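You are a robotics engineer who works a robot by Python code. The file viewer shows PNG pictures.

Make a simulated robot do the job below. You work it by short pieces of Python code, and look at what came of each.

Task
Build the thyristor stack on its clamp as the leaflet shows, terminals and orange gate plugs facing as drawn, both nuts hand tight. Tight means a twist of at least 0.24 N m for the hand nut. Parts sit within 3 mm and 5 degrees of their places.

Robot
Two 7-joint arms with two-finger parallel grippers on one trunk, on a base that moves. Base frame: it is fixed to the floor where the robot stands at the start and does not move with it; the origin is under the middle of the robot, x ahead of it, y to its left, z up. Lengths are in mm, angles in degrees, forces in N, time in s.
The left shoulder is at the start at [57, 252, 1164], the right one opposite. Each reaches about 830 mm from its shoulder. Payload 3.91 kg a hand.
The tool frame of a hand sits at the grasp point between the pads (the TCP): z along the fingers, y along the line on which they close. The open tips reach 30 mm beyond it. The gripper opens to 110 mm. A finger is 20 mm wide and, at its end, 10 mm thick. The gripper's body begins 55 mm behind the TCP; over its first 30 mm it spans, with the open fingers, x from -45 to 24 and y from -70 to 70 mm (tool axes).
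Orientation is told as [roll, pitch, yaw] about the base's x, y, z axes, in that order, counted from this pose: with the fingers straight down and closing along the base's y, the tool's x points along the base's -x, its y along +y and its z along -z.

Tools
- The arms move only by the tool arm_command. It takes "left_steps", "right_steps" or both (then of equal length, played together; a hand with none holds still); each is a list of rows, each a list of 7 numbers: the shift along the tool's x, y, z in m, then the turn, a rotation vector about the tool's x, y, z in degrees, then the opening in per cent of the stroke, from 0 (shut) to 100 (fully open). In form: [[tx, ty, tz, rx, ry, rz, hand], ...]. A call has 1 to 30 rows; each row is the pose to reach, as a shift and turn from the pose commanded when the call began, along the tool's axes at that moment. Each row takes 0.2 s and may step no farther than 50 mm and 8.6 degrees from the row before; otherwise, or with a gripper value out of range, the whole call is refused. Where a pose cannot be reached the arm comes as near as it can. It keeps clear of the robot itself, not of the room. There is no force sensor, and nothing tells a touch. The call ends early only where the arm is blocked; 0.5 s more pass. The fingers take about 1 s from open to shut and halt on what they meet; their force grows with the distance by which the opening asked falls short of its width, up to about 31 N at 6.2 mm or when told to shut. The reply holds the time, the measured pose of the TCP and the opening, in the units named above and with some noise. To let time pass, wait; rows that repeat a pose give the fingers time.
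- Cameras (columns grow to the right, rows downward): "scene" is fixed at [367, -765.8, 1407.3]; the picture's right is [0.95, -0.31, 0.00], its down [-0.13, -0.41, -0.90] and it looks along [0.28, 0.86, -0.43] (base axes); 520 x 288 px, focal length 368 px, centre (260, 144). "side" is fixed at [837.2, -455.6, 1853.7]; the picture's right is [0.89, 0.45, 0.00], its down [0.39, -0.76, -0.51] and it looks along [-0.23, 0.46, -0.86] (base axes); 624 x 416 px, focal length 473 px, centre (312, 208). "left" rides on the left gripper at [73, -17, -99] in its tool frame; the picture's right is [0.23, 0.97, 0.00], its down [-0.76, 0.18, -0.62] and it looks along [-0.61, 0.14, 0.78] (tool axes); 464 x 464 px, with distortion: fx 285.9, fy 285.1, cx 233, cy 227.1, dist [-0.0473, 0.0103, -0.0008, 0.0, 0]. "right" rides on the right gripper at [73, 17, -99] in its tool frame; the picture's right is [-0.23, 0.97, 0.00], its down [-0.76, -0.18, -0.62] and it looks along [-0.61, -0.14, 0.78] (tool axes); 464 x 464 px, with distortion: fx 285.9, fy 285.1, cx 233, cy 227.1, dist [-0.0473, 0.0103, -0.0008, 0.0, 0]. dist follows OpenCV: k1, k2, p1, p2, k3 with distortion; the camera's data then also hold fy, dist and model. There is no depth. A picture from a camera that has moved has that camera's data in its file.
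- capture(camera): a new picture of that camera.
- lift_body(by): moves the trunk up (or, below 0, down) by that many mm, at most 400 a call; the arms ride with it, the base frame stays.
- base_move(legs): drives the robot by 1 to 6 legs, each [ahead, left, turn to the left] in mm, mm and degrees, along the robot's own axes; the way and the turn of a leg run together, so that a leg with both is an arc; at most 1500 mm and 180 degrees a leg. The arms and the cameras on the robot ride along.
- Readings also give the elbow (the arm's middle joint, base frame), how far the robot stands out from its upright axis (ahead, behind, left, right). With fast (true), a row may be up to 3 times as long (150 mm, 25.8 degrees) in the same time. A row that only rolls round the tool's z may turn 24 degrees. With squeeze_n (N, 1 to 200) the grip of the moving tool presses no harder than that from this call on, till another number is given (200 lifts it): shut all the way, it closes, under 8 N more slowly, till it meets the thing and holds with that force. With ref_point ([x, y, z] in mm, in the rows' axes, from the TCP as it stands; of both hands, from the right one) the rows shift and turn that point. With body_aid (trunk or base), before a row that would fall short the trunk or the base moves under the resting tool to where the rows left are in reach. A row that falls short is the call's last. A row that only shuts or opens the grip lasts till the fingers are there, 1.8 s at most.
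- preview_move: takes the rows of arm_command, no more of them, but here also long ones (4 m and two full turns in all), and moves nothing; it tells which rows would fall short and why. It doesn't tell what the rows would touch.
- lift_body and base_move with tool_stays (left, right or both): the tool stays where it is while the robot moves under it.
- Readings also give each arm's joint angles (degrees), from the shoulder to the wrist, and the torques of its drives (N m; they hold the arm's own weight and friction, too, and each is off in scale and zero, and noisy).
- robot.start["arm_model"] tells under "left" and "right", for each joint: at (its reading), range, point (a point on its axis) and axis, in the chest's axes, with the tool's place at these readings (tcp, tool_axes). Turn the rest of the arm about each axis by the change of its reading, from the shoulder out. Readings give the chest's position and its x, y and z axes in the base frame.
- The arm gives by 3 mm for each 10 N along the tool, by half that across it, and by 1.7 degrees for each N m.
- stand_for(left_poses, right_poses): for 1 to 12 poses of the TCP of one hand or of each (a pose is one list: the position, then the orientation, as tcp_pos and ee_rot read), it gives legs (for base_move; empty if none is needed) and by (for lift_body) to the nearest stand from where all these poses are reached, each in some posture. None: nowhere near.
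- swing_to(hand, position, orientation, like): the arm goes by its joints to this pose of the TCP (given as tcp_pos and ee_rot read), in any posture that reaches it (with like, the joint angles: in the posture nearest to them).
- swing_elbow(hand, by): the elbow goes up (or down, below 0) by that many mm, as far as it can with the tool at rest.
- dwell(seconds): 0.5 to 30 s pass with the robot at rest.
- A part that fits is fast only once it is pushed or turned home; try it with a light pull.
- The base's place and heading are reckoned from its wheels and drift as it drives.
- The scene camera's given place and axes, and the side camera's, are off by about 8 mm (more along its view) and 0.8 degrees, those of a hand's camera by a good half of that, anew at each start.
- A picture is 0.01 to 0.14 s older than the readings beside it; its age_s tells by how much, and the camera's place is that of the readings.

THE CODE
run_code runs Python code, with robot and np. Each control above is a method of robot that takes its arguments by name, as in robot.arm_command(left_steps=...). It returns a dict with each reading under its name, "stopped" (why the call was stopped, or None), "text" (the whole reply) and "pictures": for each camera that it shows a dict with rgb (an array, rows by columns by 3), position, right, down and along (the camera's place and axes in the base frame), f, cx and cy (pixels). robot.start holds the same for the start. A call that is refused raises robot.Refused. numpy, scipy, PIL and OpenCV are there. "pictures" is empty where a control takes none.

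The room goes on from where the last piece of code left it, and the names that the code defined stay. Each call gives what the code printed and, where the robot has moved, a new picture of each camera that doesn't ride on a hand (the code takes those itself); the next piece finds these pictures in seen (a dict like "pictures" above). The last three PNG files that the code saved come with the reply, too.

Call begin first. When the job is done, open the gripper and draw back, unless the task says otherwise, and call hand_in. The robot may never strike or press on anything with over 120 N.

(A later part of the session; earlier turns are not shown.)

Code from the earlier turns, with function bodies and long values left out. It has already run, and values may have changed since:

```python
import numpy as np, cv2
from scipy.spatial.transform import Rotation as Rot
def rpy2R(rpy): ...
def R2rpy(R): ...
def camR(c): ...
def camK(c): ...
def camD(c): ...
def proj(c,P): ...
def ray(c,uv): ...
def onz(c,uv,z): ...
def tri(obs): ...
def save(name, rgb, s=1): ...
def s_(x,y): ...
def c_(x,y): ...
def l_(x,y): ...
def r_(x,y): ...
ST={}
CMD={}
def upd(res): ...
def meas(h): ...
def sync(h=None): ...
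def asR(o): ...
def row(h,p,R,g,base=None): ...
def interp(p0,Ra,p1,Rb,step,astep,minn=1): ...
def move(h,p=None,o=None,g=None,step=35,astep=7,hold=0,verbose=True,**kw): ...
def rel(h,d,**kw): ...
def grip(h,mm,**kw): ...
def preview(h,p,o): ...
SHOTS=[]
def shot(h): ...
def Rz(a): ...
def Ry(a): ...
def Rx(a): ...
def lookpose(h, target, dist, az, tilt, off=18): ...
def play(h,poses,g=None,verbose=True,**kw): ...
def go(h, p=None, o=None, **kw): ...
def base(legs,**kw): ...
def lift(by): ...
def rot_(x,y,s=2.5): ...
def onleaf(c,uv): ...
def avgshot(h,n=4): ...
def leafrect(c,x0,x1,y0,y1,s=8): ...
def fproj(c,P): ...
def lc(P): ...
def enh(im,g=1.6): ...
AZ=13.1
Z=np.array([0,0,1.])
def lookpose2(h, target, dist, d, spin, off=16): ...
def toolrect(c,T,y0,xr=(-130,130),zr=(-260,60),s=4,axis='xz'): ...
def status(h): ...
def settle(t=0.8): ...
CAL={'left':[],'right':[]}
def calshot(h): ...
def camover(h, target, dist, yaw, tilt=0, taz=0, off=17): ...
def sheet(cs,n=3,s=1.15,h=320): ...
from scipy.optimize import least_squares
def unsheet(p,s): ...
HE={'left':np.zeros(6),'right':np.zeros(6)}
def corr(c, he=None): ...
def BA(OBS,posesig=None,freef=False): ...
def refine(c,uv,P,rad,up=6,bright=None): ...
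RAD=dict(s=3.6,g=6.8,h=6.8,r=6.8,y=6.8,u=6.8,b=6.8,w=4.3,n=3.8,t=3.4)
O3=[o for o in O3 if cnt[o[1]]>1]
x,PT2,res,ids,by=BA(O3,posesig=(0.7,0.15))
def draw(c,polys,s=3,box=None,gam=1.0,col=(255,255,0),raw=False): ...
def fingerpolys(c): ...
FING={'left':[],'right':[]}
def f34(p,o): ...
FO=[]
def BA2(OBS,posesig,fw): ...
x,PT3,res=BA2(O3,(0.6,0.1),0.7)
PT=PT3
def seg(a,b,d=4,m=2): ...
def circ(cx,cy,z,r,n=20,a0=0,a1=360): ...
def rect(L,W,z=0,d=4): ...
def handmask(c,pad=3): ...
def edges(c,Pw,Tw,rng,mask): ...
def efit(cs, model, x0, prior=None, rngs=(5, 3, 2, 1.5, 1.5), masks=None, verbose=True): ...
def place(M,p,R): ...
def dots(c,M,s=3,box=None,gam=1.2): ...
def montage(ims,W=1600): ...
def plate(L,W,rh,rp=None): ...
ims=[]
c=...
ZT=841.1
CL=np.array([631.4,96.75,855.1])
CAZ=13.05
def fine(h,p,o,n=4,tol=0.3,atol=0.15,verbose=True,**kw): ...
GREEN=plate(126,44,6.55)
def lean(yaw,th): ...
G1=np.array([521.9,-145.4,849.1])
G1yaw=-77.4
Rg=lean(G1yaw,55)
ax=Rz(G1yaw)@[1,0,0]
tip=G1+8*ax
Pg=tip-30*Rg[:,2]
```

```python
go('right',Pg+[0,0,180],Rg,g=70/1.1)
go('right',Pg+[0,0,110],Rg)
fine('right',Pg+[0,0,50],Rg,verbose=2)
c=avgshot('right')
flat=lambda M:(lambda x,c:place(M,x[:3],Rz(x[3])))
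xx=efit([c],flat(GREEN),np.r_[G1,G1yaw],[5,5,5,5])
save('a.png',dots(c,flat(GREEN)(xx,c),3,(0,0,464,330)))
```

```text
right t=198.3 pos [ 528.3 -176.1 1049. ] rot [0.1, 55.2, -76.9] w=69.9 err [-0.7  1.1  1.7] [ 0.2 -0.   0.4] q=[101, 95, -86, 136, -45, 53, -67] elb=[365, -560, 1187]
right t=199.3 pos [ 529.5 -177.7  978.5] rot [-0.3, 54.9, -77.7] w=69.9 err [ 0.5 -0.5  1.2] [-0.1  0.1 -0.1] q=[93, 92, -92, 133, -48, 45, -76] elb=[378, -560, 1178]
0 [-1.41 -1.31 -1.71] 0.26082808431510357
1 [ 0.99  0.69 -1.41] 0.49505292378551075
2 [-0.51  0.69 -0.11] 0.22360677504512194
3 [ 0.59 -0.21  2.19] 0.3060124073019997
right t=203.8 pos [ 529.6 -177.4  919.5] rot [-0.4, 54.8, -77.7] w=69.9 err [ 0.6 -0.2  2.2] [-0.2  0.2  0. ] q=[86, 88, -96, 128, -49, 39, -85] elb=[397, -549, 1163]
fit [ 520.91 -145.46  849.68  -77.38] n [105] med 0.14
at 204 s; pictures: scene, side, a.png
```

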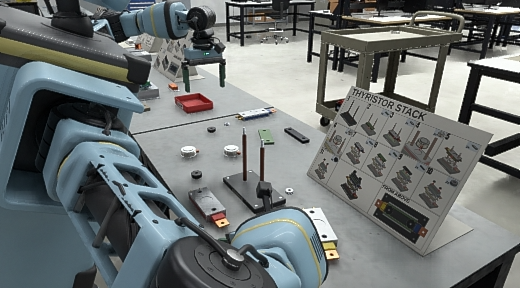

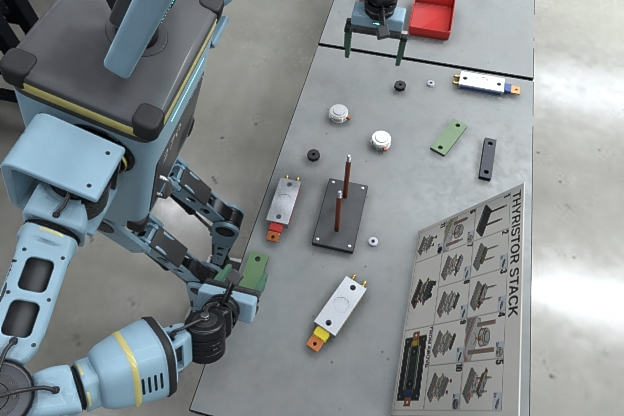

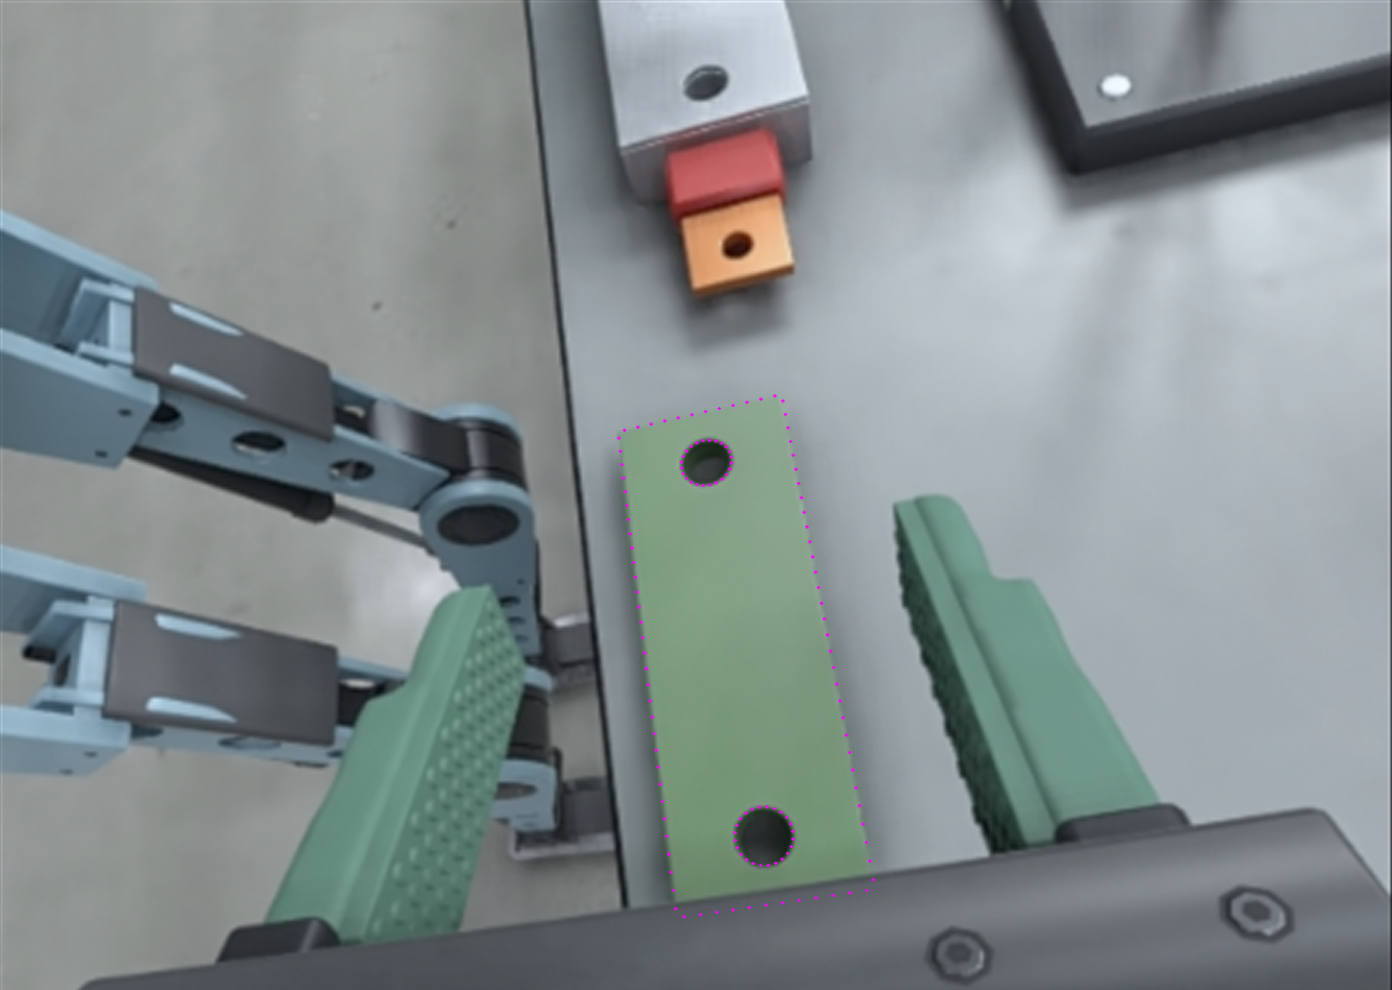

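```python
def log(h,tag=''):
    q,Q=meas(h); print(tag,'t',ST['clock'],'meas',q,'err',q-CMD[h][0],np.round(Rot.from_matrix(Q@CMD[h][1].T).as_rotvec(degrees=True),1),'chest',ST['chest position'],ST[h+'_elbow'])
sync('right')
for i in range(2): settle(1); log('right','dwell')
for i in range(3): move('right',verbose=False); log('right','zero')
for d in [(0,0,-.5)]*5+[(0,0,.5)]*5+[(.5,0,0)]*3+[(-.5,0,0)]*3:
    rel('right',d,verbose=False); log('right',str(d))
```

```text
dwell t 204.8 meas [ 529.6 -177.4  919.4] err [ 0.   0.  -0.1] [0. 0. 0.] chest [205.3, 1.9, 1192.5] [397.3, -548.9, 1163.3]
dwell t 205.8 meas [ 529.6 -177.4  919.4] err [ 0.   0.  -0.1] [0. 0. 0.] chest [205.3, 1.9, 1192.5] [397.3, -548.9, 1163.3]
zero t 206.1 meas [ 529.6 -177.4  919.4] err [ 0.   0.  -0.1] [0. 0. 0.] chest [205.3, 1.9, 1192.5] [397.3, -548.9, 1163.3]
zero t 206.4 meas [ 529.6 -177.4  919.4] err [ 0.   0.  -0.1] [0. 0. 0.] chest [205.3, 1.9, 1192.5] [397.3, -548.9, 1163.3]
zero t 206.7 meas [ 529.6 -177.4  919.4] err [ 0.   0.  -0.1] [0. 0. 0.] chest [205.3, 1.9, 1192.5] [397.3, -548.9, 1163.3]
(0, 0, -0.5) t 207.0 meas [ 529.6 -177.4  919.4] err [0.  0.  0.4] [0. 0. 0.] chest [205.3, 1.9, 1192.5] [397.3, -548.9, 1163.3]
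(0, 0, -0.5) t 207.6 meas [ 529.5 -177.2  917.7] err [-0.1  0.2 -0.8] [0. 0. 0.] chest [205.3, 1.9, 1192.4] [397.3, -548.9, 1163.3]
(0, 0, -0.5) t 207.9 meas [ 529.5 -177.2  917.7] err [-0.1  0.2 -0.3] [ 0.  -0.1 -0.3] chest [205.3, 1.9, 1192.5] [397.3, -548.9, 1163.3]
(0, 0, -0.5) t 208.2 meas [ 529.5 -177.2  917.7] err [-0.1  0.2  0.2] [0. 0. 0.] chest [205.3, 1.9, 1192.5] [397.3, -548.9, 1163.3]
(0, 0, -0.5) t 208.7 meas [ 528.7 -177.4  915.9] err [-0.9  0.  -1.1] [0. 0. 0.] chest [205.3, 1.9, 1192.4] [399.8, -551.2, 1163.1]
(0, 0, 0.5) t 209.2 meas [ 529.3 -178.   918. ] err [-0.3 -0.6  0.5] [0. 0. 0.] chest [205.3, 1.9, 1192.5] [393.9, -551.6, 1163.9]
(0, 0, 0.5) t 209.7 meas [ 528.9 -176.   917.5] err [-0.7  1.4 -0.5] [0. 0. 0.] chest [205.3, 1.9, 1192.5] [399.7, -550.6, 1162.0]
(0, 0, 0.5) t 210.2 meas [ 529.4 -177.9  918.1] err [-0.2 -0.5 -0.4] [ 0.  -0.1 -0.3] chest [205.3, 1.9, 1192.5] [396.1, -555.5, 1164.2]
(0, 0, 0.5) t 210.5 meas [ 529.4 -177.9  918.2] err [-0.2 -0.5 -0.8] [ 0.  -0.1 -0.2] chest [205.3, 1.9, 1192.5] [396.1, -555.5, 1164.2]
(0, 0, 0.5) t 211.1 meas [ 529.4 -176.4  919.9] err [-0.2  1.   0.4] [ 0.  -0.1 -0.2] chest [205.3, 1.9, 1192.5] [396.2, -552.9, 1164.0]
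(0.5, 0, 0) t 211.4 meas [ 529.4 -176.5  919.9] err [-0.7  0.9  0.4] [ 0.  -0.1 -0.2] chest [205.3, 1.9, 1192.5] [396.2, -552.9, 1164.0]
(0.5, 0, 0) t 211.8 meas [ 530.  -176.4  919.6] err [-0.6  1.   0.1] [ 0.  -0.1 -0.2] chest [205.3, 1.9, 1192.5] [398.5, -550.5, 1162.3]
(0.5, 0, 0) t 212.3 meas [ 532.4 -176.   919.3] err [ 1.3  1.4 -0.2] [ 0.  -0.1 -0.2] chest [205.3, 1.9, 1192.5] [398.5, -550.5, 1162.3]
(-0.5, 0, 0) t 212.8 meas [ 531.3 -177.2  919.3] err [ 0.7  0.2 -0.2] [ 0.1 -0.  -0.2] chest [205.3, 1.9, 1192.5] [396.3, -551.0, 1161.1]
(-0.5, 0, 0) t 213.4 meas [ 528.6 -177.4  919. ] err [-1.5  0.  -0.5] [0. 0. 0.] chest [205.3, 1.9, 1192.5] [396.3, -551.0, 1161.1]
(-0.5, 0, 0) t 213.7 meas [ 528.6 -177.4  918.9] err [-1.   0.  -0.6] [0. 0. 0.] chest [205.3, 1.9, 1192.5] [396.3, -551.0, 1161.1]
at 214 s; pictures: scene, side
```

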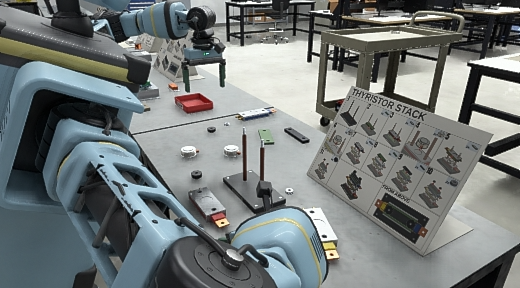

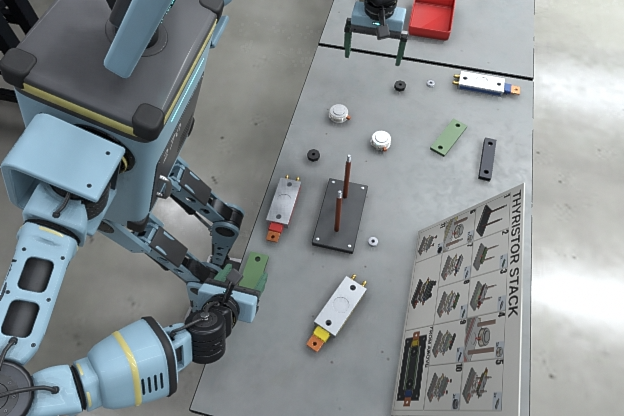

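```python
def blend(h,a=0.3):
    q,Q=meas(h); p,R=CMD[h]
    CMD[h]=(p+a*(q-p), Rot.from_rotvec(a*Rot.from_matrix(Q@R.T).as_rotvec()).as_matrix()@R)
def go(h,p=None,o=None,a=0.35,**kw):
    r=move(h,p,o,**kw); blend(h,a); return r
rng_=np.random.default_rng(1)
def fine(h,p,o,n=12,tol=(0.5,0.5,0.5),verbose=True,first=True,**kw):
    p=np.array(p,float); R=asR(o)
    for i in range(n):
        if i==0:
            if first: go(h,p,R,verbose=False,**kw)
        else:
            e=meas(h)[0]-p; go(h,p-0.3*e+rng_.normal(0,0.25,3),R,verbose=False,a=0.2,**kw)
        e=meas(h)[0]-p
        if np.all(np.abs(e)<=np.array(tol)): break
    if verbose: print('fine',i+1,'tries, off',e,status(h))
def intool(c,p,R):
    q,Q=c['tcp']; return Q.T@(p-q), Q.T@R
G1=np.array([520.9,-145.45,849.4]); tip=G1+8*ax; tip[2]=ZT+0.8+8.2; Pg=tip-30*Rg[:,2]
go('right',Pg+[0,0,20],Rg,g=62/1.1,step=15)
fine('right',Pg+[0,0,5],Rg,step=5,tol=(.7,.7,1))
settle(0.5); c=avgshot('right')
xx=efit([c],flat(GREEN),np.r_[G1,G1yaw],[5,5,5,5])
q,Q=c['tcp']; print('low corner over plate bottom',(q+Q@[-10,0,30])[2]-(xx[2]-8),'plate in tool',intool(c,xx[:3],Rz(xx[3]))[0])
save('a.png',dots(c,flat(GREEN)(xx,c),3,(0,0,464,330)))
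```

```text
right t=214.8 pos [ 530.7 -178.4  885.2] rot [0.1, 55.3, -77.4] w=61.8 err [ 2.7 -1.2 -2.1] [ 0.3  0.  -0.1] q=[82, 85, -98, 124, -47, 36, -92] elb=[410, -545, 1151]
fine 2 tries, off [-0.51  0.04  0.19] right t=216.3 pos [ 527.5 -177.2  872.5] rot [-0.5, 54.9, -77.9] w=61.8 err [-0.8  0.  -0.1] [-0.1  0.2 -0.1] q=[80, 84, -98, 123, -47, 36, -93] elb=[410, -544, 1149]
fit [ 522.37 -146.71  848.46  -77.42] n [107] med 0.12
low corner over plate bottom 6.711893076978413 plate in tool [-1.98  1.62 39.16]
at 217 s; pictures: scene, side, a.png
```

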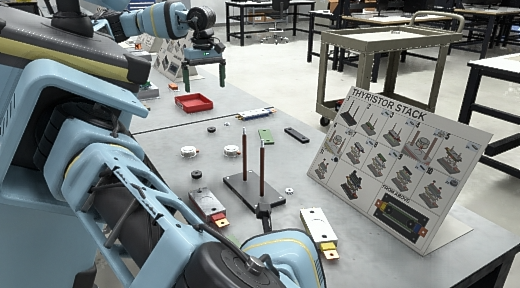

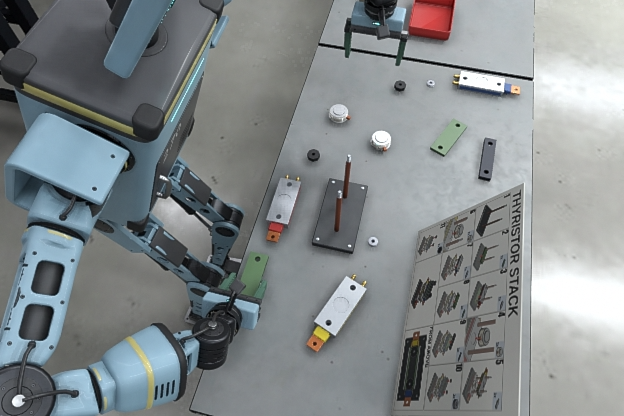

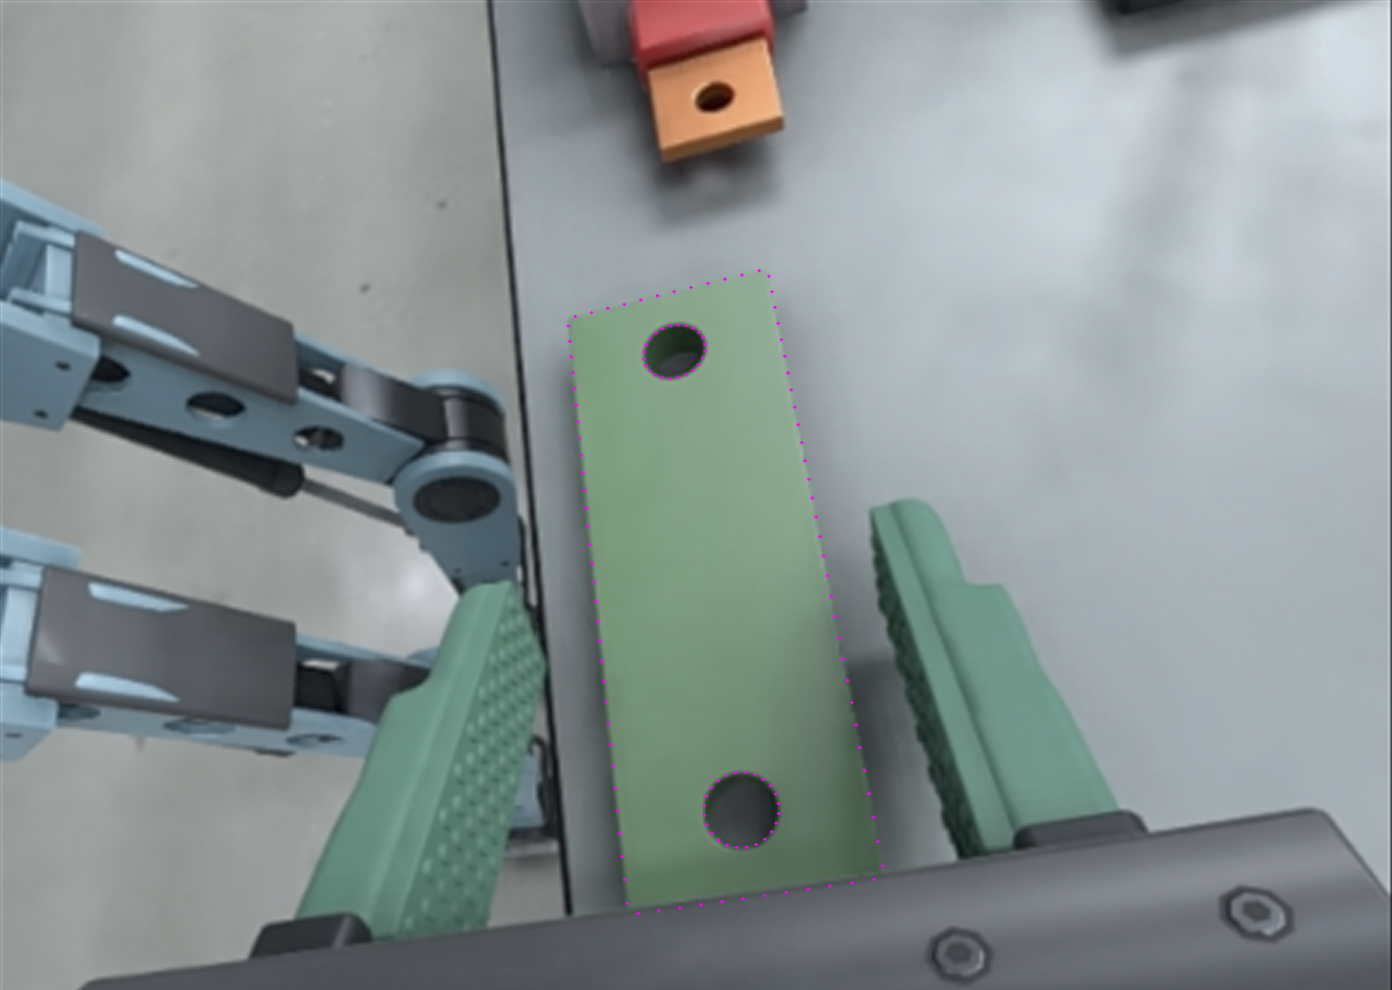

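```python
tip=xx[:3]+8*ax; tip[2]=xx[2]-8+0.7+8.2; Pg=tip-30*Rg[:,2]
fine('right',Pg,Rg,step=3,tol=(.8,.8,.6))
settle(0.5); c=avgshot('right'); xx=efit([c],flat(GREEN),xx,[5,5,5,5])
q,Q=c['tcp']; print('low corner over plate bottom',(q+Q@[-10,0,30])[2]-(xx[2]-8),'plate in tool',intool(c,xx[:3],Rz(xx[3]))[0], ST['right_joint torques'])
```

```text
fine 7 tries, off [ 0.13 -0.6  -0.36] right t=220.7 pos [ 529.6 -179.1  866.2] rot [-0.3, 55.0, -77.3] w=61.8 err [ 0.5 -0.8  0.1] [-0.   0.1  0.3] q=[79, 83, -98, 122, -46, 36, -95] elb=[414, -542, 1147]
fit [ 522.47 -145.37  848.09  -77.33] n [117] med 0.16
low corner over plate bottom 0.8493023355027844 plate in tool [ 4.73  0.58 38.61] [6.94, 5.52, 5.98, 2.52, 0.14, 0.05, 0.08]
at 221 s; pictures: scene, side
```

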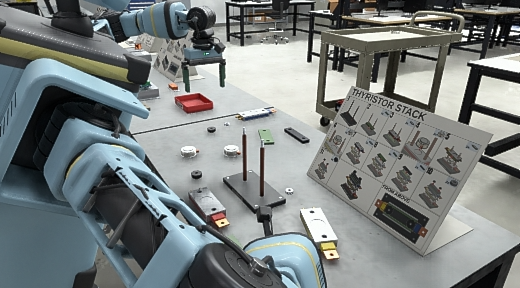

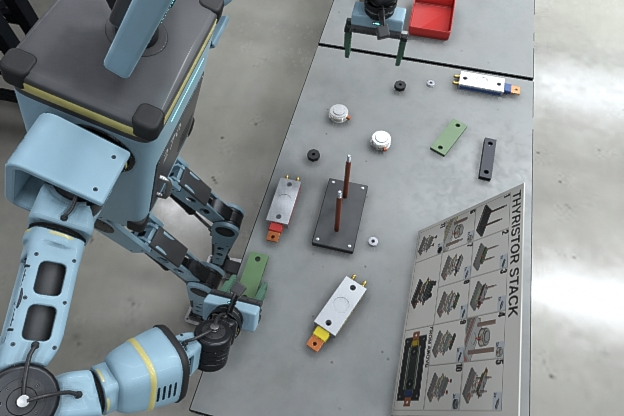

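```python
HELD={}
def heldfit(h,M,show=True,prior=(4,4,4,4,4,4),rngs=(5,3,2,1.5,1.5),c=None):
    c=c or avgshot(h); p0,Rr=HELD[h]; q,Q=c['tcp']
    def md(x,c): return place(M,q+Q@(p0+x[:3]),Q@Rr@Rot.from_rotvec(x[3:6],degrees=True).as_matrix())
    x=efit([c],md,np.zeros(6),prior,rngs)
    HELD[h]=(p0+x[:3],Rr@Rot.from_rotvec(x[3:6],degrees=True).as_matrix())
    print('held: in tool',HELD[h][0],'world',q+Q@HELD[h][0],'rpy',Rot.from_matrix(Q@HELD[h][1]).as_euler('xyz',degrees=True),'w',c['w'])
    im=dots(c,md(x,c),2.6,(0,0,464,330))
    if show: save('a.png',im)
    return c,im
HELD['right']=intool(c,xx[:3],Rz(xx[3]))
grip('right',47); grip('right',0)
rel('right',[0,0,15],step=4); settle(1)
c,im=heldfit('right',GREEN); settle(3); c,im=heldfit('right',GREEN)
```

```text
right t=222.0 pos [ 529.4 -179.   866.4] rot [0.5, 54.8, -76.8] w=47.3 err [ 0.3 -0.7  0.3] [-0.1 -0.4  0.1] q=[79, 83, -98, 122, -46, 35, -95] elb=[415, -539, 1142]
right t=223.2 pos [ 529.6 -179.   866.4] rot [0.5, 54.8, -76.7] w=42.9 err [ 0.5 -0.7  0.3] [-0.1 -0.4  0.2] q=[79, 83, -98, 122, -46, 35, -95] elb=[415, -539, 1142]
right t=224.3 pos [ 529.5 -178.7  880.1] rot [0.5, 54.7, -76.8] w=42.9 err [ 0.4 -0.4 -1. ] [-0.2 -0.4  0.1] q=[80, 84, -97, 124, -48, 36, -92] elb=[408, -543, 1151]
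fit [ 0.6  -1.01 -0.77 -0.42  0.27 -0.08] n [91] med 0.15
held: in tool [ 5.32 -0.44 37.84] world [ 521.68 -145.48  862.48] rpy [  0.05  -0.12 -77.36] w 42.9
fit [-0.03 -0.02  0.07  0.11  0.13 -0.04] n [90] med 0.16
held: in tool [ 5.29 -0.46 37.91] world [ 521.66 -145.54  862.41] rpy [  0.15   0.   -77.4 ] w 42.9
at 228 s; pictures: scene, side, a.png
```

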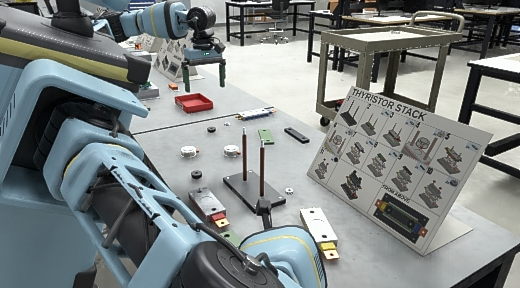

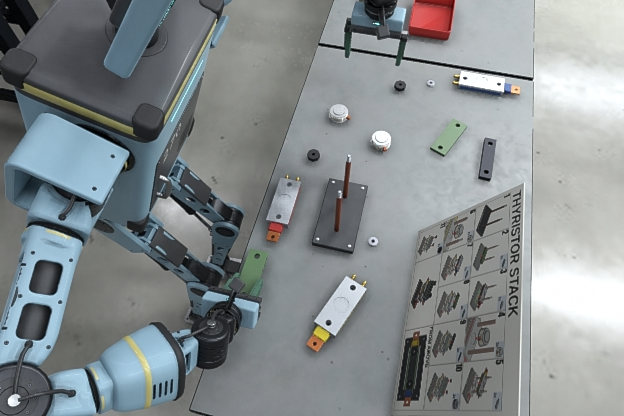

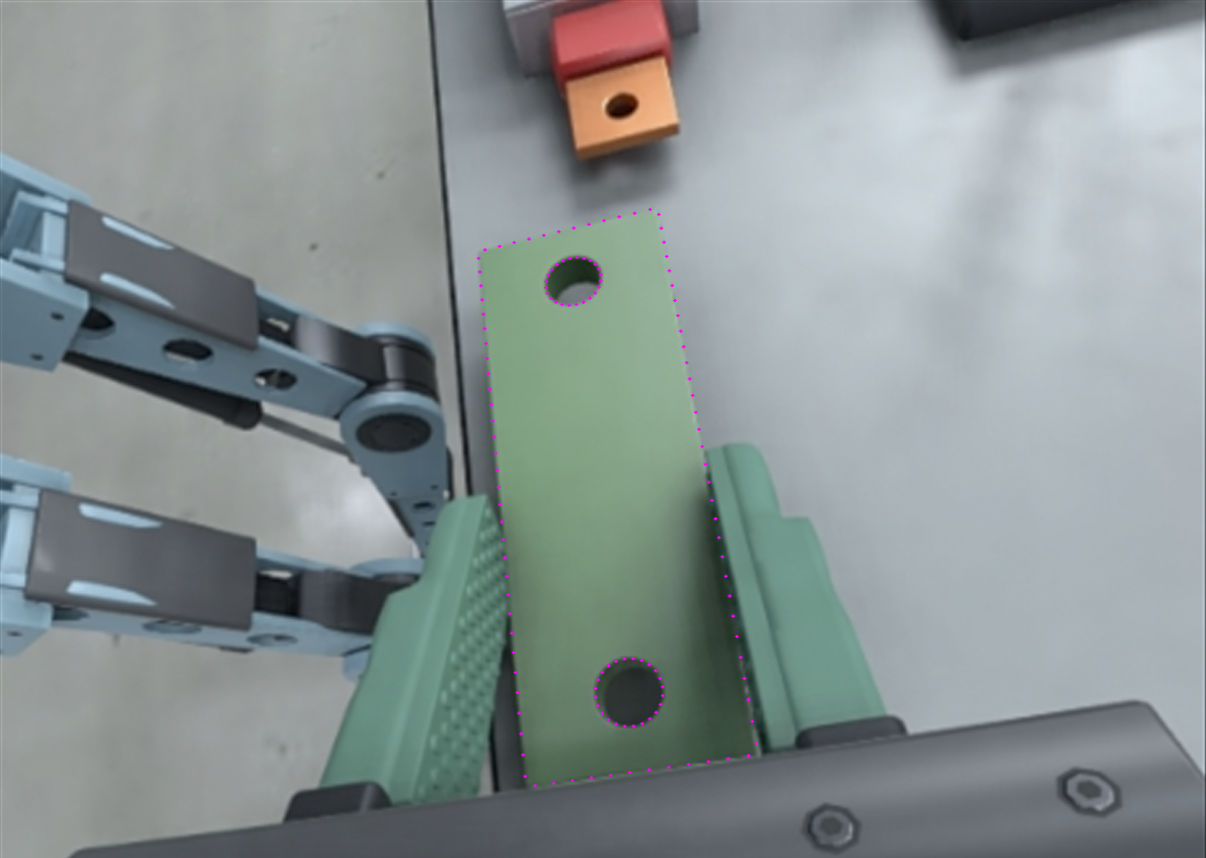

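```python
def tcpfor(h,p,Rp):
    p0,Rr=HELD[h]; R=Rp@Rr.T; return np.array(p,float)-R@p0,R
def heldw(h,T=None):
    q,Q=T or meas(h); return q+Q@HELD[h][0],Q@HELD[h][1]
STATIC=['sFL','sFR','sBL','sBR','tL','tR','w1','r1','r2','rt','y1','y2','n1']
def boxmask(c,p,R,x0,x1,W,T,m):
    Q=np.array([[a,b,z] for a in(x0,x1) for b in(-W/2,W/2) for z in(0,-T)]); uv=fproj(corr(c),p+Q@R.T)
    mm=np.zeros_like(m); cv2.fillConvexPoly(mm,cv2.convexHull(np.round(uv).astype(np.int32)),1); return m|cv2.dilate(mm,np.ones((9,9),np.uint8))
def localize(c,names=None,box=None,show=True,prior=(1.5,0.15),skip=()):
    m=handmask(c)
    if box is not None: m=boxmask(c,*heldw(c['cam'],c['tcp']),*box,m)
    obs=[]
    for k in names or STATIC:
        if k in skip: continue
        if (PT[k]-c['position'])@c['along']<30: continue
        uv=fproj(corr(c),PT[k])[0]; i=np.round(uv).astype(int)
        if not(6<i[0]<458 and 6<i[1]<320) or m[i[1]-4:i[1]+5,i[0]-4:i[0]+5].any(): continue
        r=refine(c,uv,PT[k],4.3 if k=='rt' else RAD[k[0]])
        if r is not None: r=refine(c,r,PT[k],4.3 if k=='rt' else RAD[k[0]])
        if r is not None: obs.append((k,r))
    P=np.array([PT[k] for k,_ in obs]); UV=np.array([r for _,r in obs]); cc=corr(c); o=cc['position']
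    def tf(x,P): return (P-o)@Rot.from_rotvec(x[3:],degrees=True).as_matrix().T+o+x[:3]
    f=lambda x:np.r_[(fproj(cc,tf(x,P))-UV).ravel()/0.2,x[:3]/prior[0],x[3:]/prior[1]]
    s=least_squares(f,np.zeros(6),loss='cauchy',f_scale=3); s=least_squares(f,s.x,loss='cauchy',f_scale=1.5); x=s.x
    T=lambda P:tf(x,np.atleast_2d(P))
    print('loc',x,{k:round(float(np.linalg.norm(r)),1) for (k,_),r in zip(obs,s.fun[:-6].reshape(-1,2)*0.2)})
    print(' rod tips seen shifted by',T(PT['tL'])[0]-PT['tL'],T(PT['tR'])[0]-PT['tR'])
    if show: save('b.png',draw(c,[T(PT[k]) for k,_ in obs],2.6,(0,0,464,330),1.2))
    return T
U=Rz(CAZ)@np.array([1.,0,0]); V=Rz(CAZ)@np.array([0,1.,0]); RIGHT=Rz(CAZ-90)
ROD={'L':CL+48*V,'R':CL-48*V}
rel('right',[0,0,180],step=25)
p,R=tcpfor('right',CL-60*U+[0,0,1048-CL[2]],RIGHT); go('right',p,R,step=25); settle()
c,im=heldfit('right',GREEN,show=False)
T=localize(c,box=(-63,63,44,8))
```

```text
right t=230.5 pos [ 530.6 -176.2 1061.3] rot [-0.1, 54.9, -77.2] w=42.9 err [1.5 2.1 0.2] [-0.1  0.   0.2] q=[94, 95, -76, 136, -43, 54, -66] elb=[362, -564, 1193]
right t=232.9 pos [ 579.6   52.  1064.3] rot [0.5, 54.4, -76.2] w=42.9 err [-1.6  1.8 -1.3] [-0.3 -0.2  0.1] q=[104, 48, -84, 122, -74, 41, -25] elb=[569, -402, 1160]
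fit [ 0.78  0.94 -0.9  -0.3  -0.5   0.18] n [87] med 0.1
held: in tool [ 6.08  0.48 37.01] world [ 572.52   85.16 1047.5 ] rpy [ -0.09  -0.79 -76.81] w 42.9
loc [ 0.23 -0.84  0.98  0.   -0.03  0.15] {'sBL': 0.0, 'tL': 0.1, 'tR': 0.1}
 rod tips seen shifted by [ 0.   -0.8   0.99] [ 0.24 -0.74  1.  ]
at 234 s; pictures: scene, side, b.png
```

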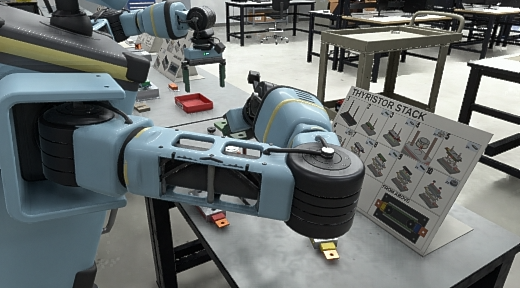

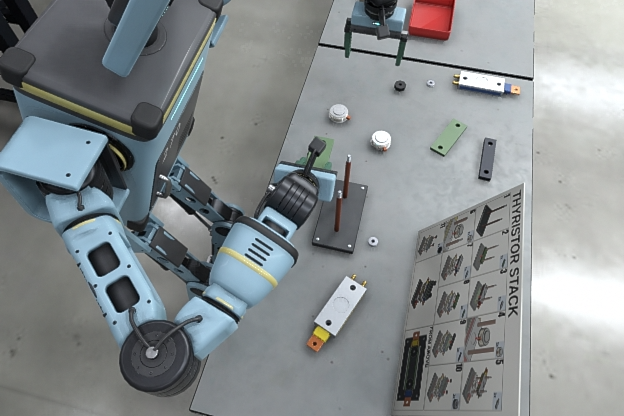

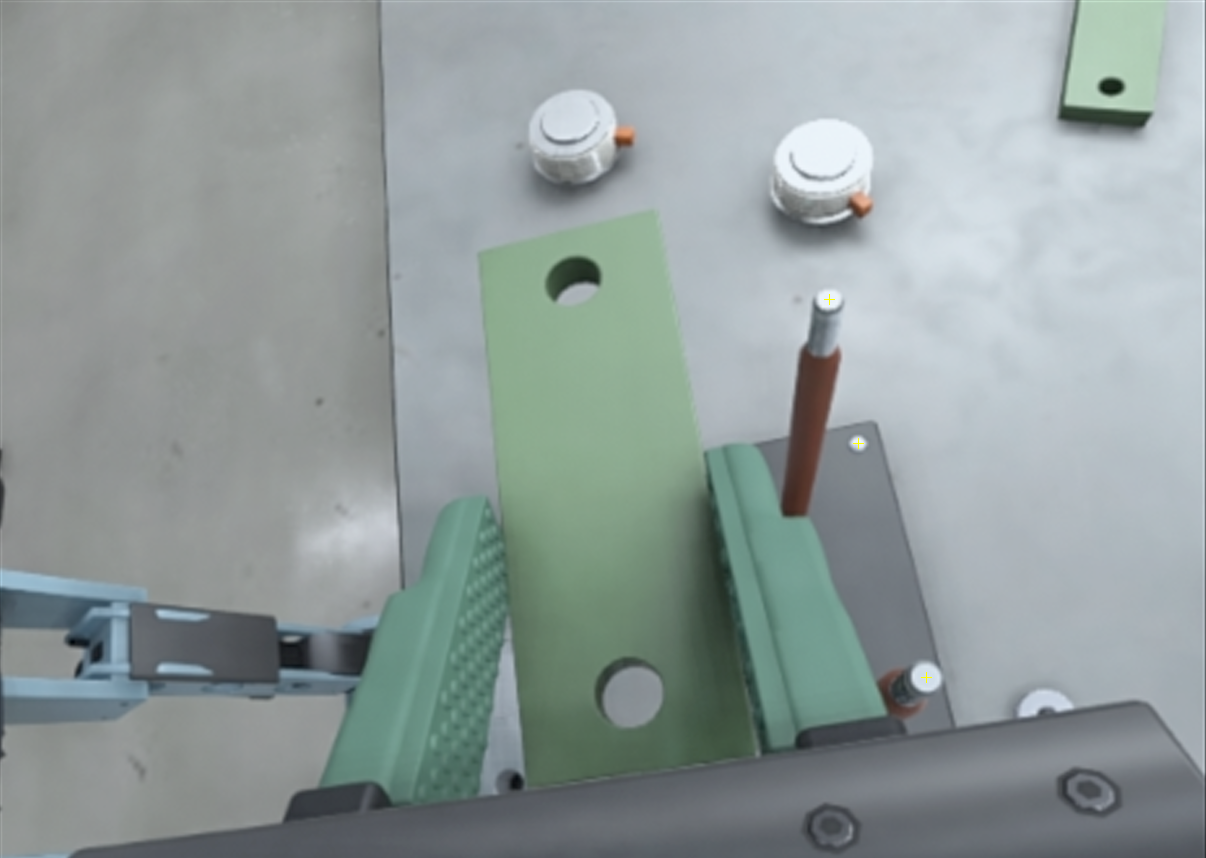

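```python
MOUNT={}
for h in('left','right'):
    A=[];B=[]
    for s_h in SHOTS:
        if s_h['cam']==h:
            q,Q=s_h['tcp']; A.append(Q.T@(s_h['position']-q)); B.append(Q.T@camR(s_h).T)
    A=np.array(A); Rm=Rot.from_matrix(B).mean(); d=(Rot.from_matrix(B)*Rm.inv()).as_rotvec(degrees=True)
    MOUNT[h]=(np.median(A,0),Rm.as_matrix()); print(h,MOUNT[h][0],A.std(0),d.std(0)); print(A[-5:],d[-5:])
print([ (round(s_h['age_s'],3)) for s_h in SHOTS[-6:]])
for i in range(6):
    c2=robot.capture(camera='right')['pictures']['right']; r_=robot.dwell(seconds=0.5); print(c2['position'],np.round(c2['along'],4).tolist(),r_['right_tcp_pos'],r_['right_ee_rot'],r_['right_joint angles'])
```

```text
left [ 73.19 -17.13 -99.24] [0.94 0.77 0.88] [0.09 0.08 0.07]
[[ 73.28 -16.69 -99.92]
 [ 72.81 -16.66 -97.47]
 [ 72.22 -18.02 -99.03]
 [ 71.96 -18.08 -98.94]
 [ 71.96 -18.08 -98.94]] [[-0.06 -0.03  0.07]
 [ 0.13  0.02  0.1 ]
 [-0.06  0.01 -0.02]
 [-0.04 -0.02 -0.  ]
 [-0.04 -0.02 -0.01]]
right [ 73.73  17.   -97.97] [0.86 1.05 0.85] [0.08 0.06 0.07]
[[ 71.8   17.38 -99.9 ]
 [ 72.01  17.75 -97.16]
 [ 72.27  16.56 -98.01]
 [ 72.33  16.58 -97.93]
 [ 72.49  17.63 -98.02]] [[-0.02  0.01 -0.02]
 [ 0.11 -0.07  0.06]
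 [-0.01  0.04  0.04]
 [-0.01  0.04  0.04]
 [ 0.09  0.06 -0.01]]
[0.046, 0.024, 0.038, 0.027, 0.025, 0.039]
[ 604.8   19.7 1180.2] [-0.1985, 0.2442, -0.9492] [579.7, 52.3, 1064.1] [0.6, 54.4, -76.2] [104.1, 48.2, -84.0, 122.4, -74.1, 41.3, -24.8]
[ 604.8   19.6 1180.2] [-0.1985, 0.2442, -0.9492] [579.8, 52.2, 1064.2] [0.6, 54.4, -76.2] [104.1, 48.2, -84.0, 122.4, -74.1, 41.3, -24.8]
[ 604.8   19.6 1180.2] [-0.1984, 0.2442, -0.9492] [579.8, 52.2, 1064.2] [0.6, 54.4, -76.2] [104.1, 48.2, -84.0, 122.4, -74.1, 41.3, -24.8]
[ 604.8   19.6 1180.2] [-0.1984, 0.2442, -0.9492] [579.8, 52.2, 1064.2] [0.6, 54.4, -76.2] [104.1, 48.2, -84.0, 122.4, -74.1, 41.3, -24.8]
[ 604.8   19.6 1180.2] [-0.1984, 0.2442, -0.9492] [579.8, 52.2, 1064.2] [0.6, 54.4, -76.2] [104.1, 48.2, -84.0, 122.4, -74.1, 41.3, -24.8]
[ 604.8   19.6 1180.2] [-0.1984, 0.2442, -0.9492] [579.8, 52.3, 1064.2] [0.6, 54.4, -76.2] [104.1, 48.2, -84.0, 122.4, -74.1, 41.3, -24.8]
at 237 s; pictures: scene, side
```

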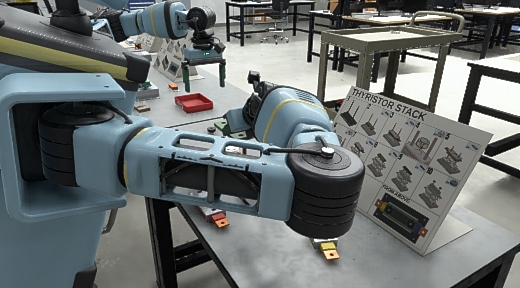

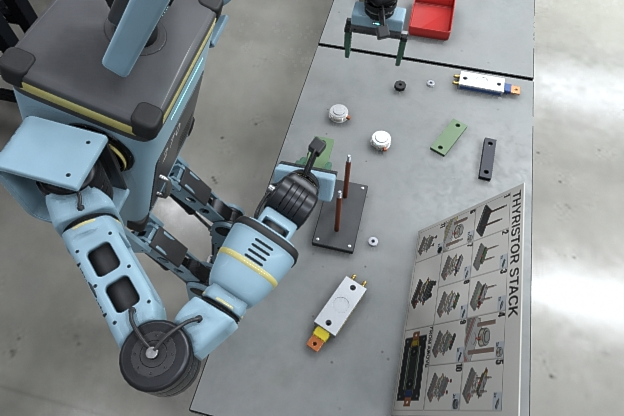

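```python
def setpose(c,T):
    q,Q=T; m,Rm=MOUNT[c['cam']]; c['tcp']=(q.copy(),Q.copy()); c['position']=q+Q@m; c['right'],c['down'],c['along']=(Q@Rm).T; return c
uvR=fproj(corr(c),T(PT['tR']))[0]; uvL=fproj(corr(c),T(PT['tL']))[0]
for d in [0*U]+[0.5*U]*4+[-0.5*U]*4+[0.5*V]*3+[-0.5*V]*3+[5*V,-5*V,-10*U,10*U,20*Z,-20*Z]:
    rel('right',d,verbose=False); settle(0.5); c2=avgshot('right',2); raw=meas('right')[0]; setpose(c2,CMD['right'])
    o=[]
    for k in('tR','tL'):
        u=refine(c2,fproj(corr(c2),PT[k])[0],PT[k],3.4); u=refine(c2,u,PT[k],3.4); o.append(onz(corr(c2),u,PT[k][2])[0][:2]-PT[k][:2])
    print(np.round(d,1),'tip seen with commanded pose',o[0],o[1],'reading-cmd',raw-CMD['right'][0])
```

```text
[0. 0. 0.] tip seen with commanded pose [ 1.03 -1.09] [0.41 0.57] reading-cmd [-0.84  1.36 -0.94]
[0.5 0.1 0. ] tip seen with commanded pose [ 0.37 -0.79] [ 0.29 -0.01] reading-cmd [-0.23  1.44 -0.84]
[0.5 0.1 0. ] tip seen with commanded pose [ 0.88 -0.68] [0.83 0.1 ] reading-cmd [-0.71  1.33 -0.84]
[0.5 0.1 0. ] tip seen with commanded pose [ 0.27 -0.41] [0.09 0.31] reading-cmd [-0.5  -0.78  1.06]
[0.5 0.1 0. ] tip seen with commanded pose [-0.21  0.01] [-0.79  1.02] reading-cmd [ 0.61  0.9  -0.04]
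[-0.5 -0.1 -0. ] tip seen with commanded pose [-0.61 -0.13] [-1.26  0.88] reading-cmd [ 1.1   1.02 -0.04]
[-0.5 -0.1 -0. ] tip seen with commanded pose [-0.19 -0.55] [-0.36  0.32] reading-cmd [ 0.29  1.23 -0.14]
[-0.5 -0.1 -0. ] tip seen with commanded pose [-0.61  0.19] [-1.07  0.84] reading-cmd [ 0.77 -1.06  0.36]
[-0.5 -0.1 -0. ] tip seen with commanded pose [-0.13 -0.32] [-0.13  0.27] reading-cmd [0.66 0.26 0.16]
[-0.1  0.5  0. ] tip seen with commanded pose [-0.27  0.18] [-1.07  1.03] reading-cmd [ 0.77 -0.23  0.16]
[-0.1  0.5  0. ] tip seen with commanded pose [-0.4   0.68] [-0.4   1.32] reading-cmd [ 0.89 -0.82  0.16]
[-0.1  0.5  0. ] tip seen with commanded pose [-0.03 -0.34] [-0.41  0.05] reading-cmd [ 0.3  -0.    1.16]
[ 0.1 -0.5 -0. ] tip seen with commanded pose [-0.   -0.65] [-0.38 -0.26] reading-cmd [0.29 0.38 1.16]
[ 0.1 -0.5 -0. ] tip seen with commanded pose [ 0.13 -1.2 ] [-0.56 -0.79] reading-cmd [0.17 0.87 1.16]
[ 0.1 -0.5 -0. ] tip seen with commanded pose [-0.35 -0.28] [-1.06  0.49] reading-cmd [ 0.06 -0.64  1.46]
[-1.1  4.9  0. ] tip seen with commanded pose [ 0.26 -0.32] [-0.17  0.65] reading-cmd [ 0.09 -0.41 -0.74]
[ 1.1 -4.9 -0. ] tip seen with commanded pose [ 0.13 -0.3 ] [-0.13  0.27] reading-cmd [-0.14  0.36  0.86]
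[-9.7 -2.3 -0. ] tip seen with commanded pose [ 0.39 -0.43] [0.06 0.65] reading-cmd [-0.9   1.01  0.56]
[9.7 2.3 0. ] tip seen with commanded pose [ 0.53 -0.84] [0.09 0.27] reading-cmd [0.66 1.56 0.46]
[ 0.  0. 20.] tip seen with commanded pose [ 0.24 -1.08] [-0.2  -0.45] reading-cmd [-1.04  0.86  1.46]
[ -0.  -0. -20.] tip seen with commanded pose [-0.   -0.82] [-0.38 -0.26] reading-cmd [-1.04  0.46  0.56]
at 256 s; pictures: scene, side
```

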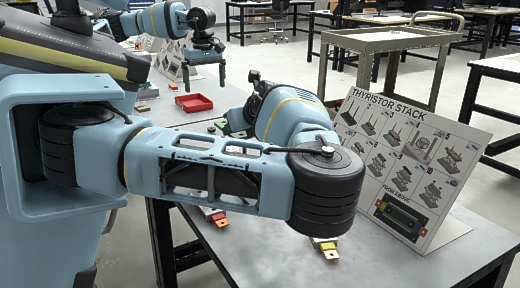

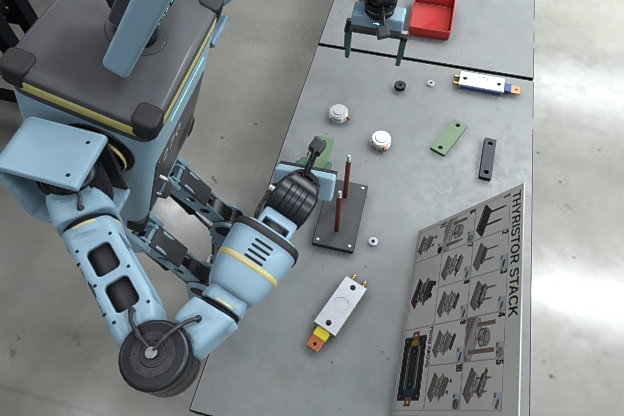

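```python
A=[]
for h in('left','right'):
    for s_h in CAL[h]:
        q,Q=s_h['tcp']; a=Q.T@(s_h['position']-q); A.append(a*[1,1 if h=='right' else -1,1])
mm=np.mean(A,0); print(mm)
MOUNT['right']=(mm,MOUNT['right'][1]); MOUNT['left']=(mm*[1,-1,1],MOUNT['left'][1])
# redo the fit with both readings averaged
for h in('left','right'):
    for s_h in CAL[h]+FING[h]:
        q,Q=s_h['tcp']; Q2=camR(s_h).T@MOUNT[h][1].T; Qa=Rot.from_matrix([Q,Q2]).mean().as_matrix(); q2=s_h['position']-Qa@MOUNT[h][0]
        setpose(s_h,((q+q2)/2,Qa))
PT2=PT
x,PT3,res=BA2(O3,(0.45,0.07),0.5); print(x[:6],x[6:12],x[-2:]); print((res[-2*len(FO):]*0.5).reshape(-1,2).T); print(x[12+3*len(PT3):-2].reshape(-1,6).std(0))
HE['left']=x[:6].copy(); HE['right']=x[6:12].copy(); PT=PT3
for k,v in PT.items(): print(k,v,end='; ')
print(np.mean([PT[k] for k in('sFL','sFR','sBL','sBR')],0),(PT['tL']+PT['tR'])/2)
def snap(h,n=3,wait=0.6):
    if wait: settle(wait)
    c=avgshot(h,n); c['raw']=meas(h); return setpose(c,CMD[h])
def go(h,p=None,o=None,a=0.2,**kw):
    r=move(h,p,o,**kw); blend(h,a); return r
c=snap('right'); c,im=heldfit('right',GREEN,c=c,show=False); T=localize(c,box=(-63,63,44,8),show=False)
```

```text
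[ 73.36  17.11 -98.57]
[-0.31  3.31 -2.09 -0.26  0.13  0.44] [ 0.26 -4.55 -5.88  0.25 -0.01 -0.1 ] [-0.41  1.22]
[[ 0.31 -0.25 -0.74 -0.6  -0.42 -0.43  0.21  0.11  0.18  0.07 -0.18  0.27 -0.29  0.31]
 [ 0.01  0.69  0.6  -1.   -0.45 -0.35 -0.13 -0.06  0.07 -0.46  2.08 -0.45 -0.7   0.16]]
[0.45 0.38 0.52 0.05 0.03 0.04]
b1 [909.21 375.58 854.81]; b2 [893.32 469.81 853.97]; g1 [510.87 -97.94 848.63]; g2 [ 531.69 -191.9   848.33]; h1 [779.04 401.08 851.01]; h2 [796.53 495.22 850.64]; n1 [491.86 225.44 856.32]; n2 [601.89 561.22 857.93]; r1 [482.01 110.66 860.33]; r2 [503.33  17.13 860.16]; rt [514.75 -32.83 851.32]; sBL [649.62 186.4  856.35]; sBR [687.22  24.85 855.77]; sFL [575.8  169.33 856.09]; sFR [613.12   7.61 855.93]; tL [ 620.67  143.48 1022.16]; tR [ 642.11   50.23 1022.23]; u1 [759.09 660.89 865.25]; w1 [729.91  65.95 847.43]; w2 [676.04 617.13 849.22]; y1 [737.22 -67.09 860.69]; y2 [ 723.85 -162.22  860.32]; [631.44  97.05 856.03] [ 631.39   96.86 1022.19]
fit [ 0.85 -0.46  0.64  0.13  0.01 -0.08] n [92] med 0.11
held: in tool [ 6.93  0.02 37.65] world [ 572.69   84.62 1048.97] rpy [ -0.12  -0.59 -76.84] w 42.9
loc [-0.28 -1.11  0.74  0.05 -0.05  0.31] {'sBL': 0.1, 'tL': 0.1, 'tR': 0.1}
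 rod tips seen shifted by [-0.79 -0.9   0.85] [-0.29 -0.79  0.8 ]
at 257 s; pictures: scene, side
```

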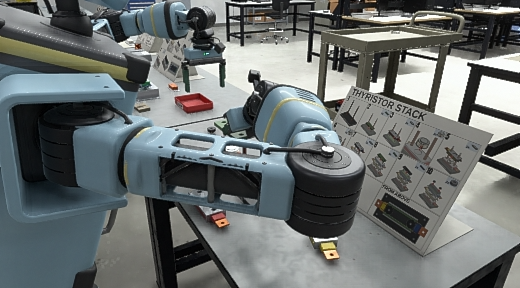

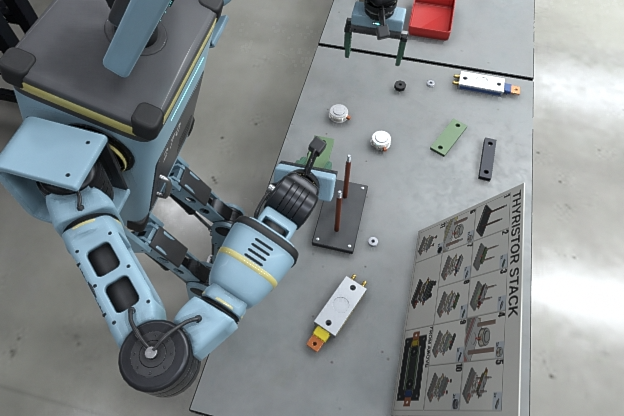

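```python
ZT=840.4; CL=np.array([631.42,96.98,854.4]); ZR=1022.2
PT['tL']=CL+48*V; PT['tR']=CL-48*V; PT['tL'][2]=PT['tR'][2]=ZR
def applyloc(h,T,k=1.0):
    p,R=CMD[h]; P=T(np.vstack([p,p+np.eye(3)])); Rm=(P[1:]-P[0]).T
    CMD[h]=(p-k*(P[0]-p),Rot.from_rotvec(-k*Rot.from_matrix(Rm).as_rotvec()).as_matrix()@R)
def at(z): return np.array([CL[0],CL[1],z])
def ring(p,r,n=32): a=np.linspace(0,2*np.pi,n+1); return np.array(p)+r*np.c_[np.cos(a),np.sin(a),0*a]
T=localize(c,box=(-63,63,44,8),show=False); applyloc('right',T)
p,R=tcpfor('right',at(1046),RIGHT); move('right',p,R,step=15)
p,R=tcpfor('right',at(ZR+4+8),RIGHT); move('right',p,R,step=4)
c=snap('right'); c,im=heldfit('right',GREEN,c=c,show=False)
save('a.png',draw(c,[ring(PT['tL'],3.6),ring(PT['tR'],3.6)],4.5,(130,60,370,320),1.3))
```

```text
loc [ 0.01 -0.97 -0.02  0.11  0.09  0.06] {'sBL': 0.1, 'tL': 0.0, 'tR': 0.0}
 rod tips seen shifted by [-0.37 -0.64  0.18] [-0.27 -0.62 -0.02]
right t=258.2 pos [ 638.1   63.1 1063.4] rot [0.1, 55.2, -76.3] w=42.9 err [-1.2  0.1  1.6] [-0.   0.3  0.4] q=[104, 44, -82, 109, -65, 46, -37] elb=[584, -380, 1151]
right t=259.2 pos [ 637.2   63.3 1051.8] rot [0.3, 55.1, -76.3] w=42.9 err [-2.1  0.3  1.8] [-0.1  0.1  0.2] q=[102, 44, -82, 109, -66, 45, -37] elb=[581, -384, 1145]
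fit [ 0.45  0.11 -0.37 -0.33 -0.56  0.1 ] n [91] med 0.08
held: in tool [ 7.37  0.13 37.28] world [ 631.54   96.96 1034.78] rpy [ -0.33  -0.56 -76.85] w 42.9
at 260 s; pictures: scene, side, a.png
```

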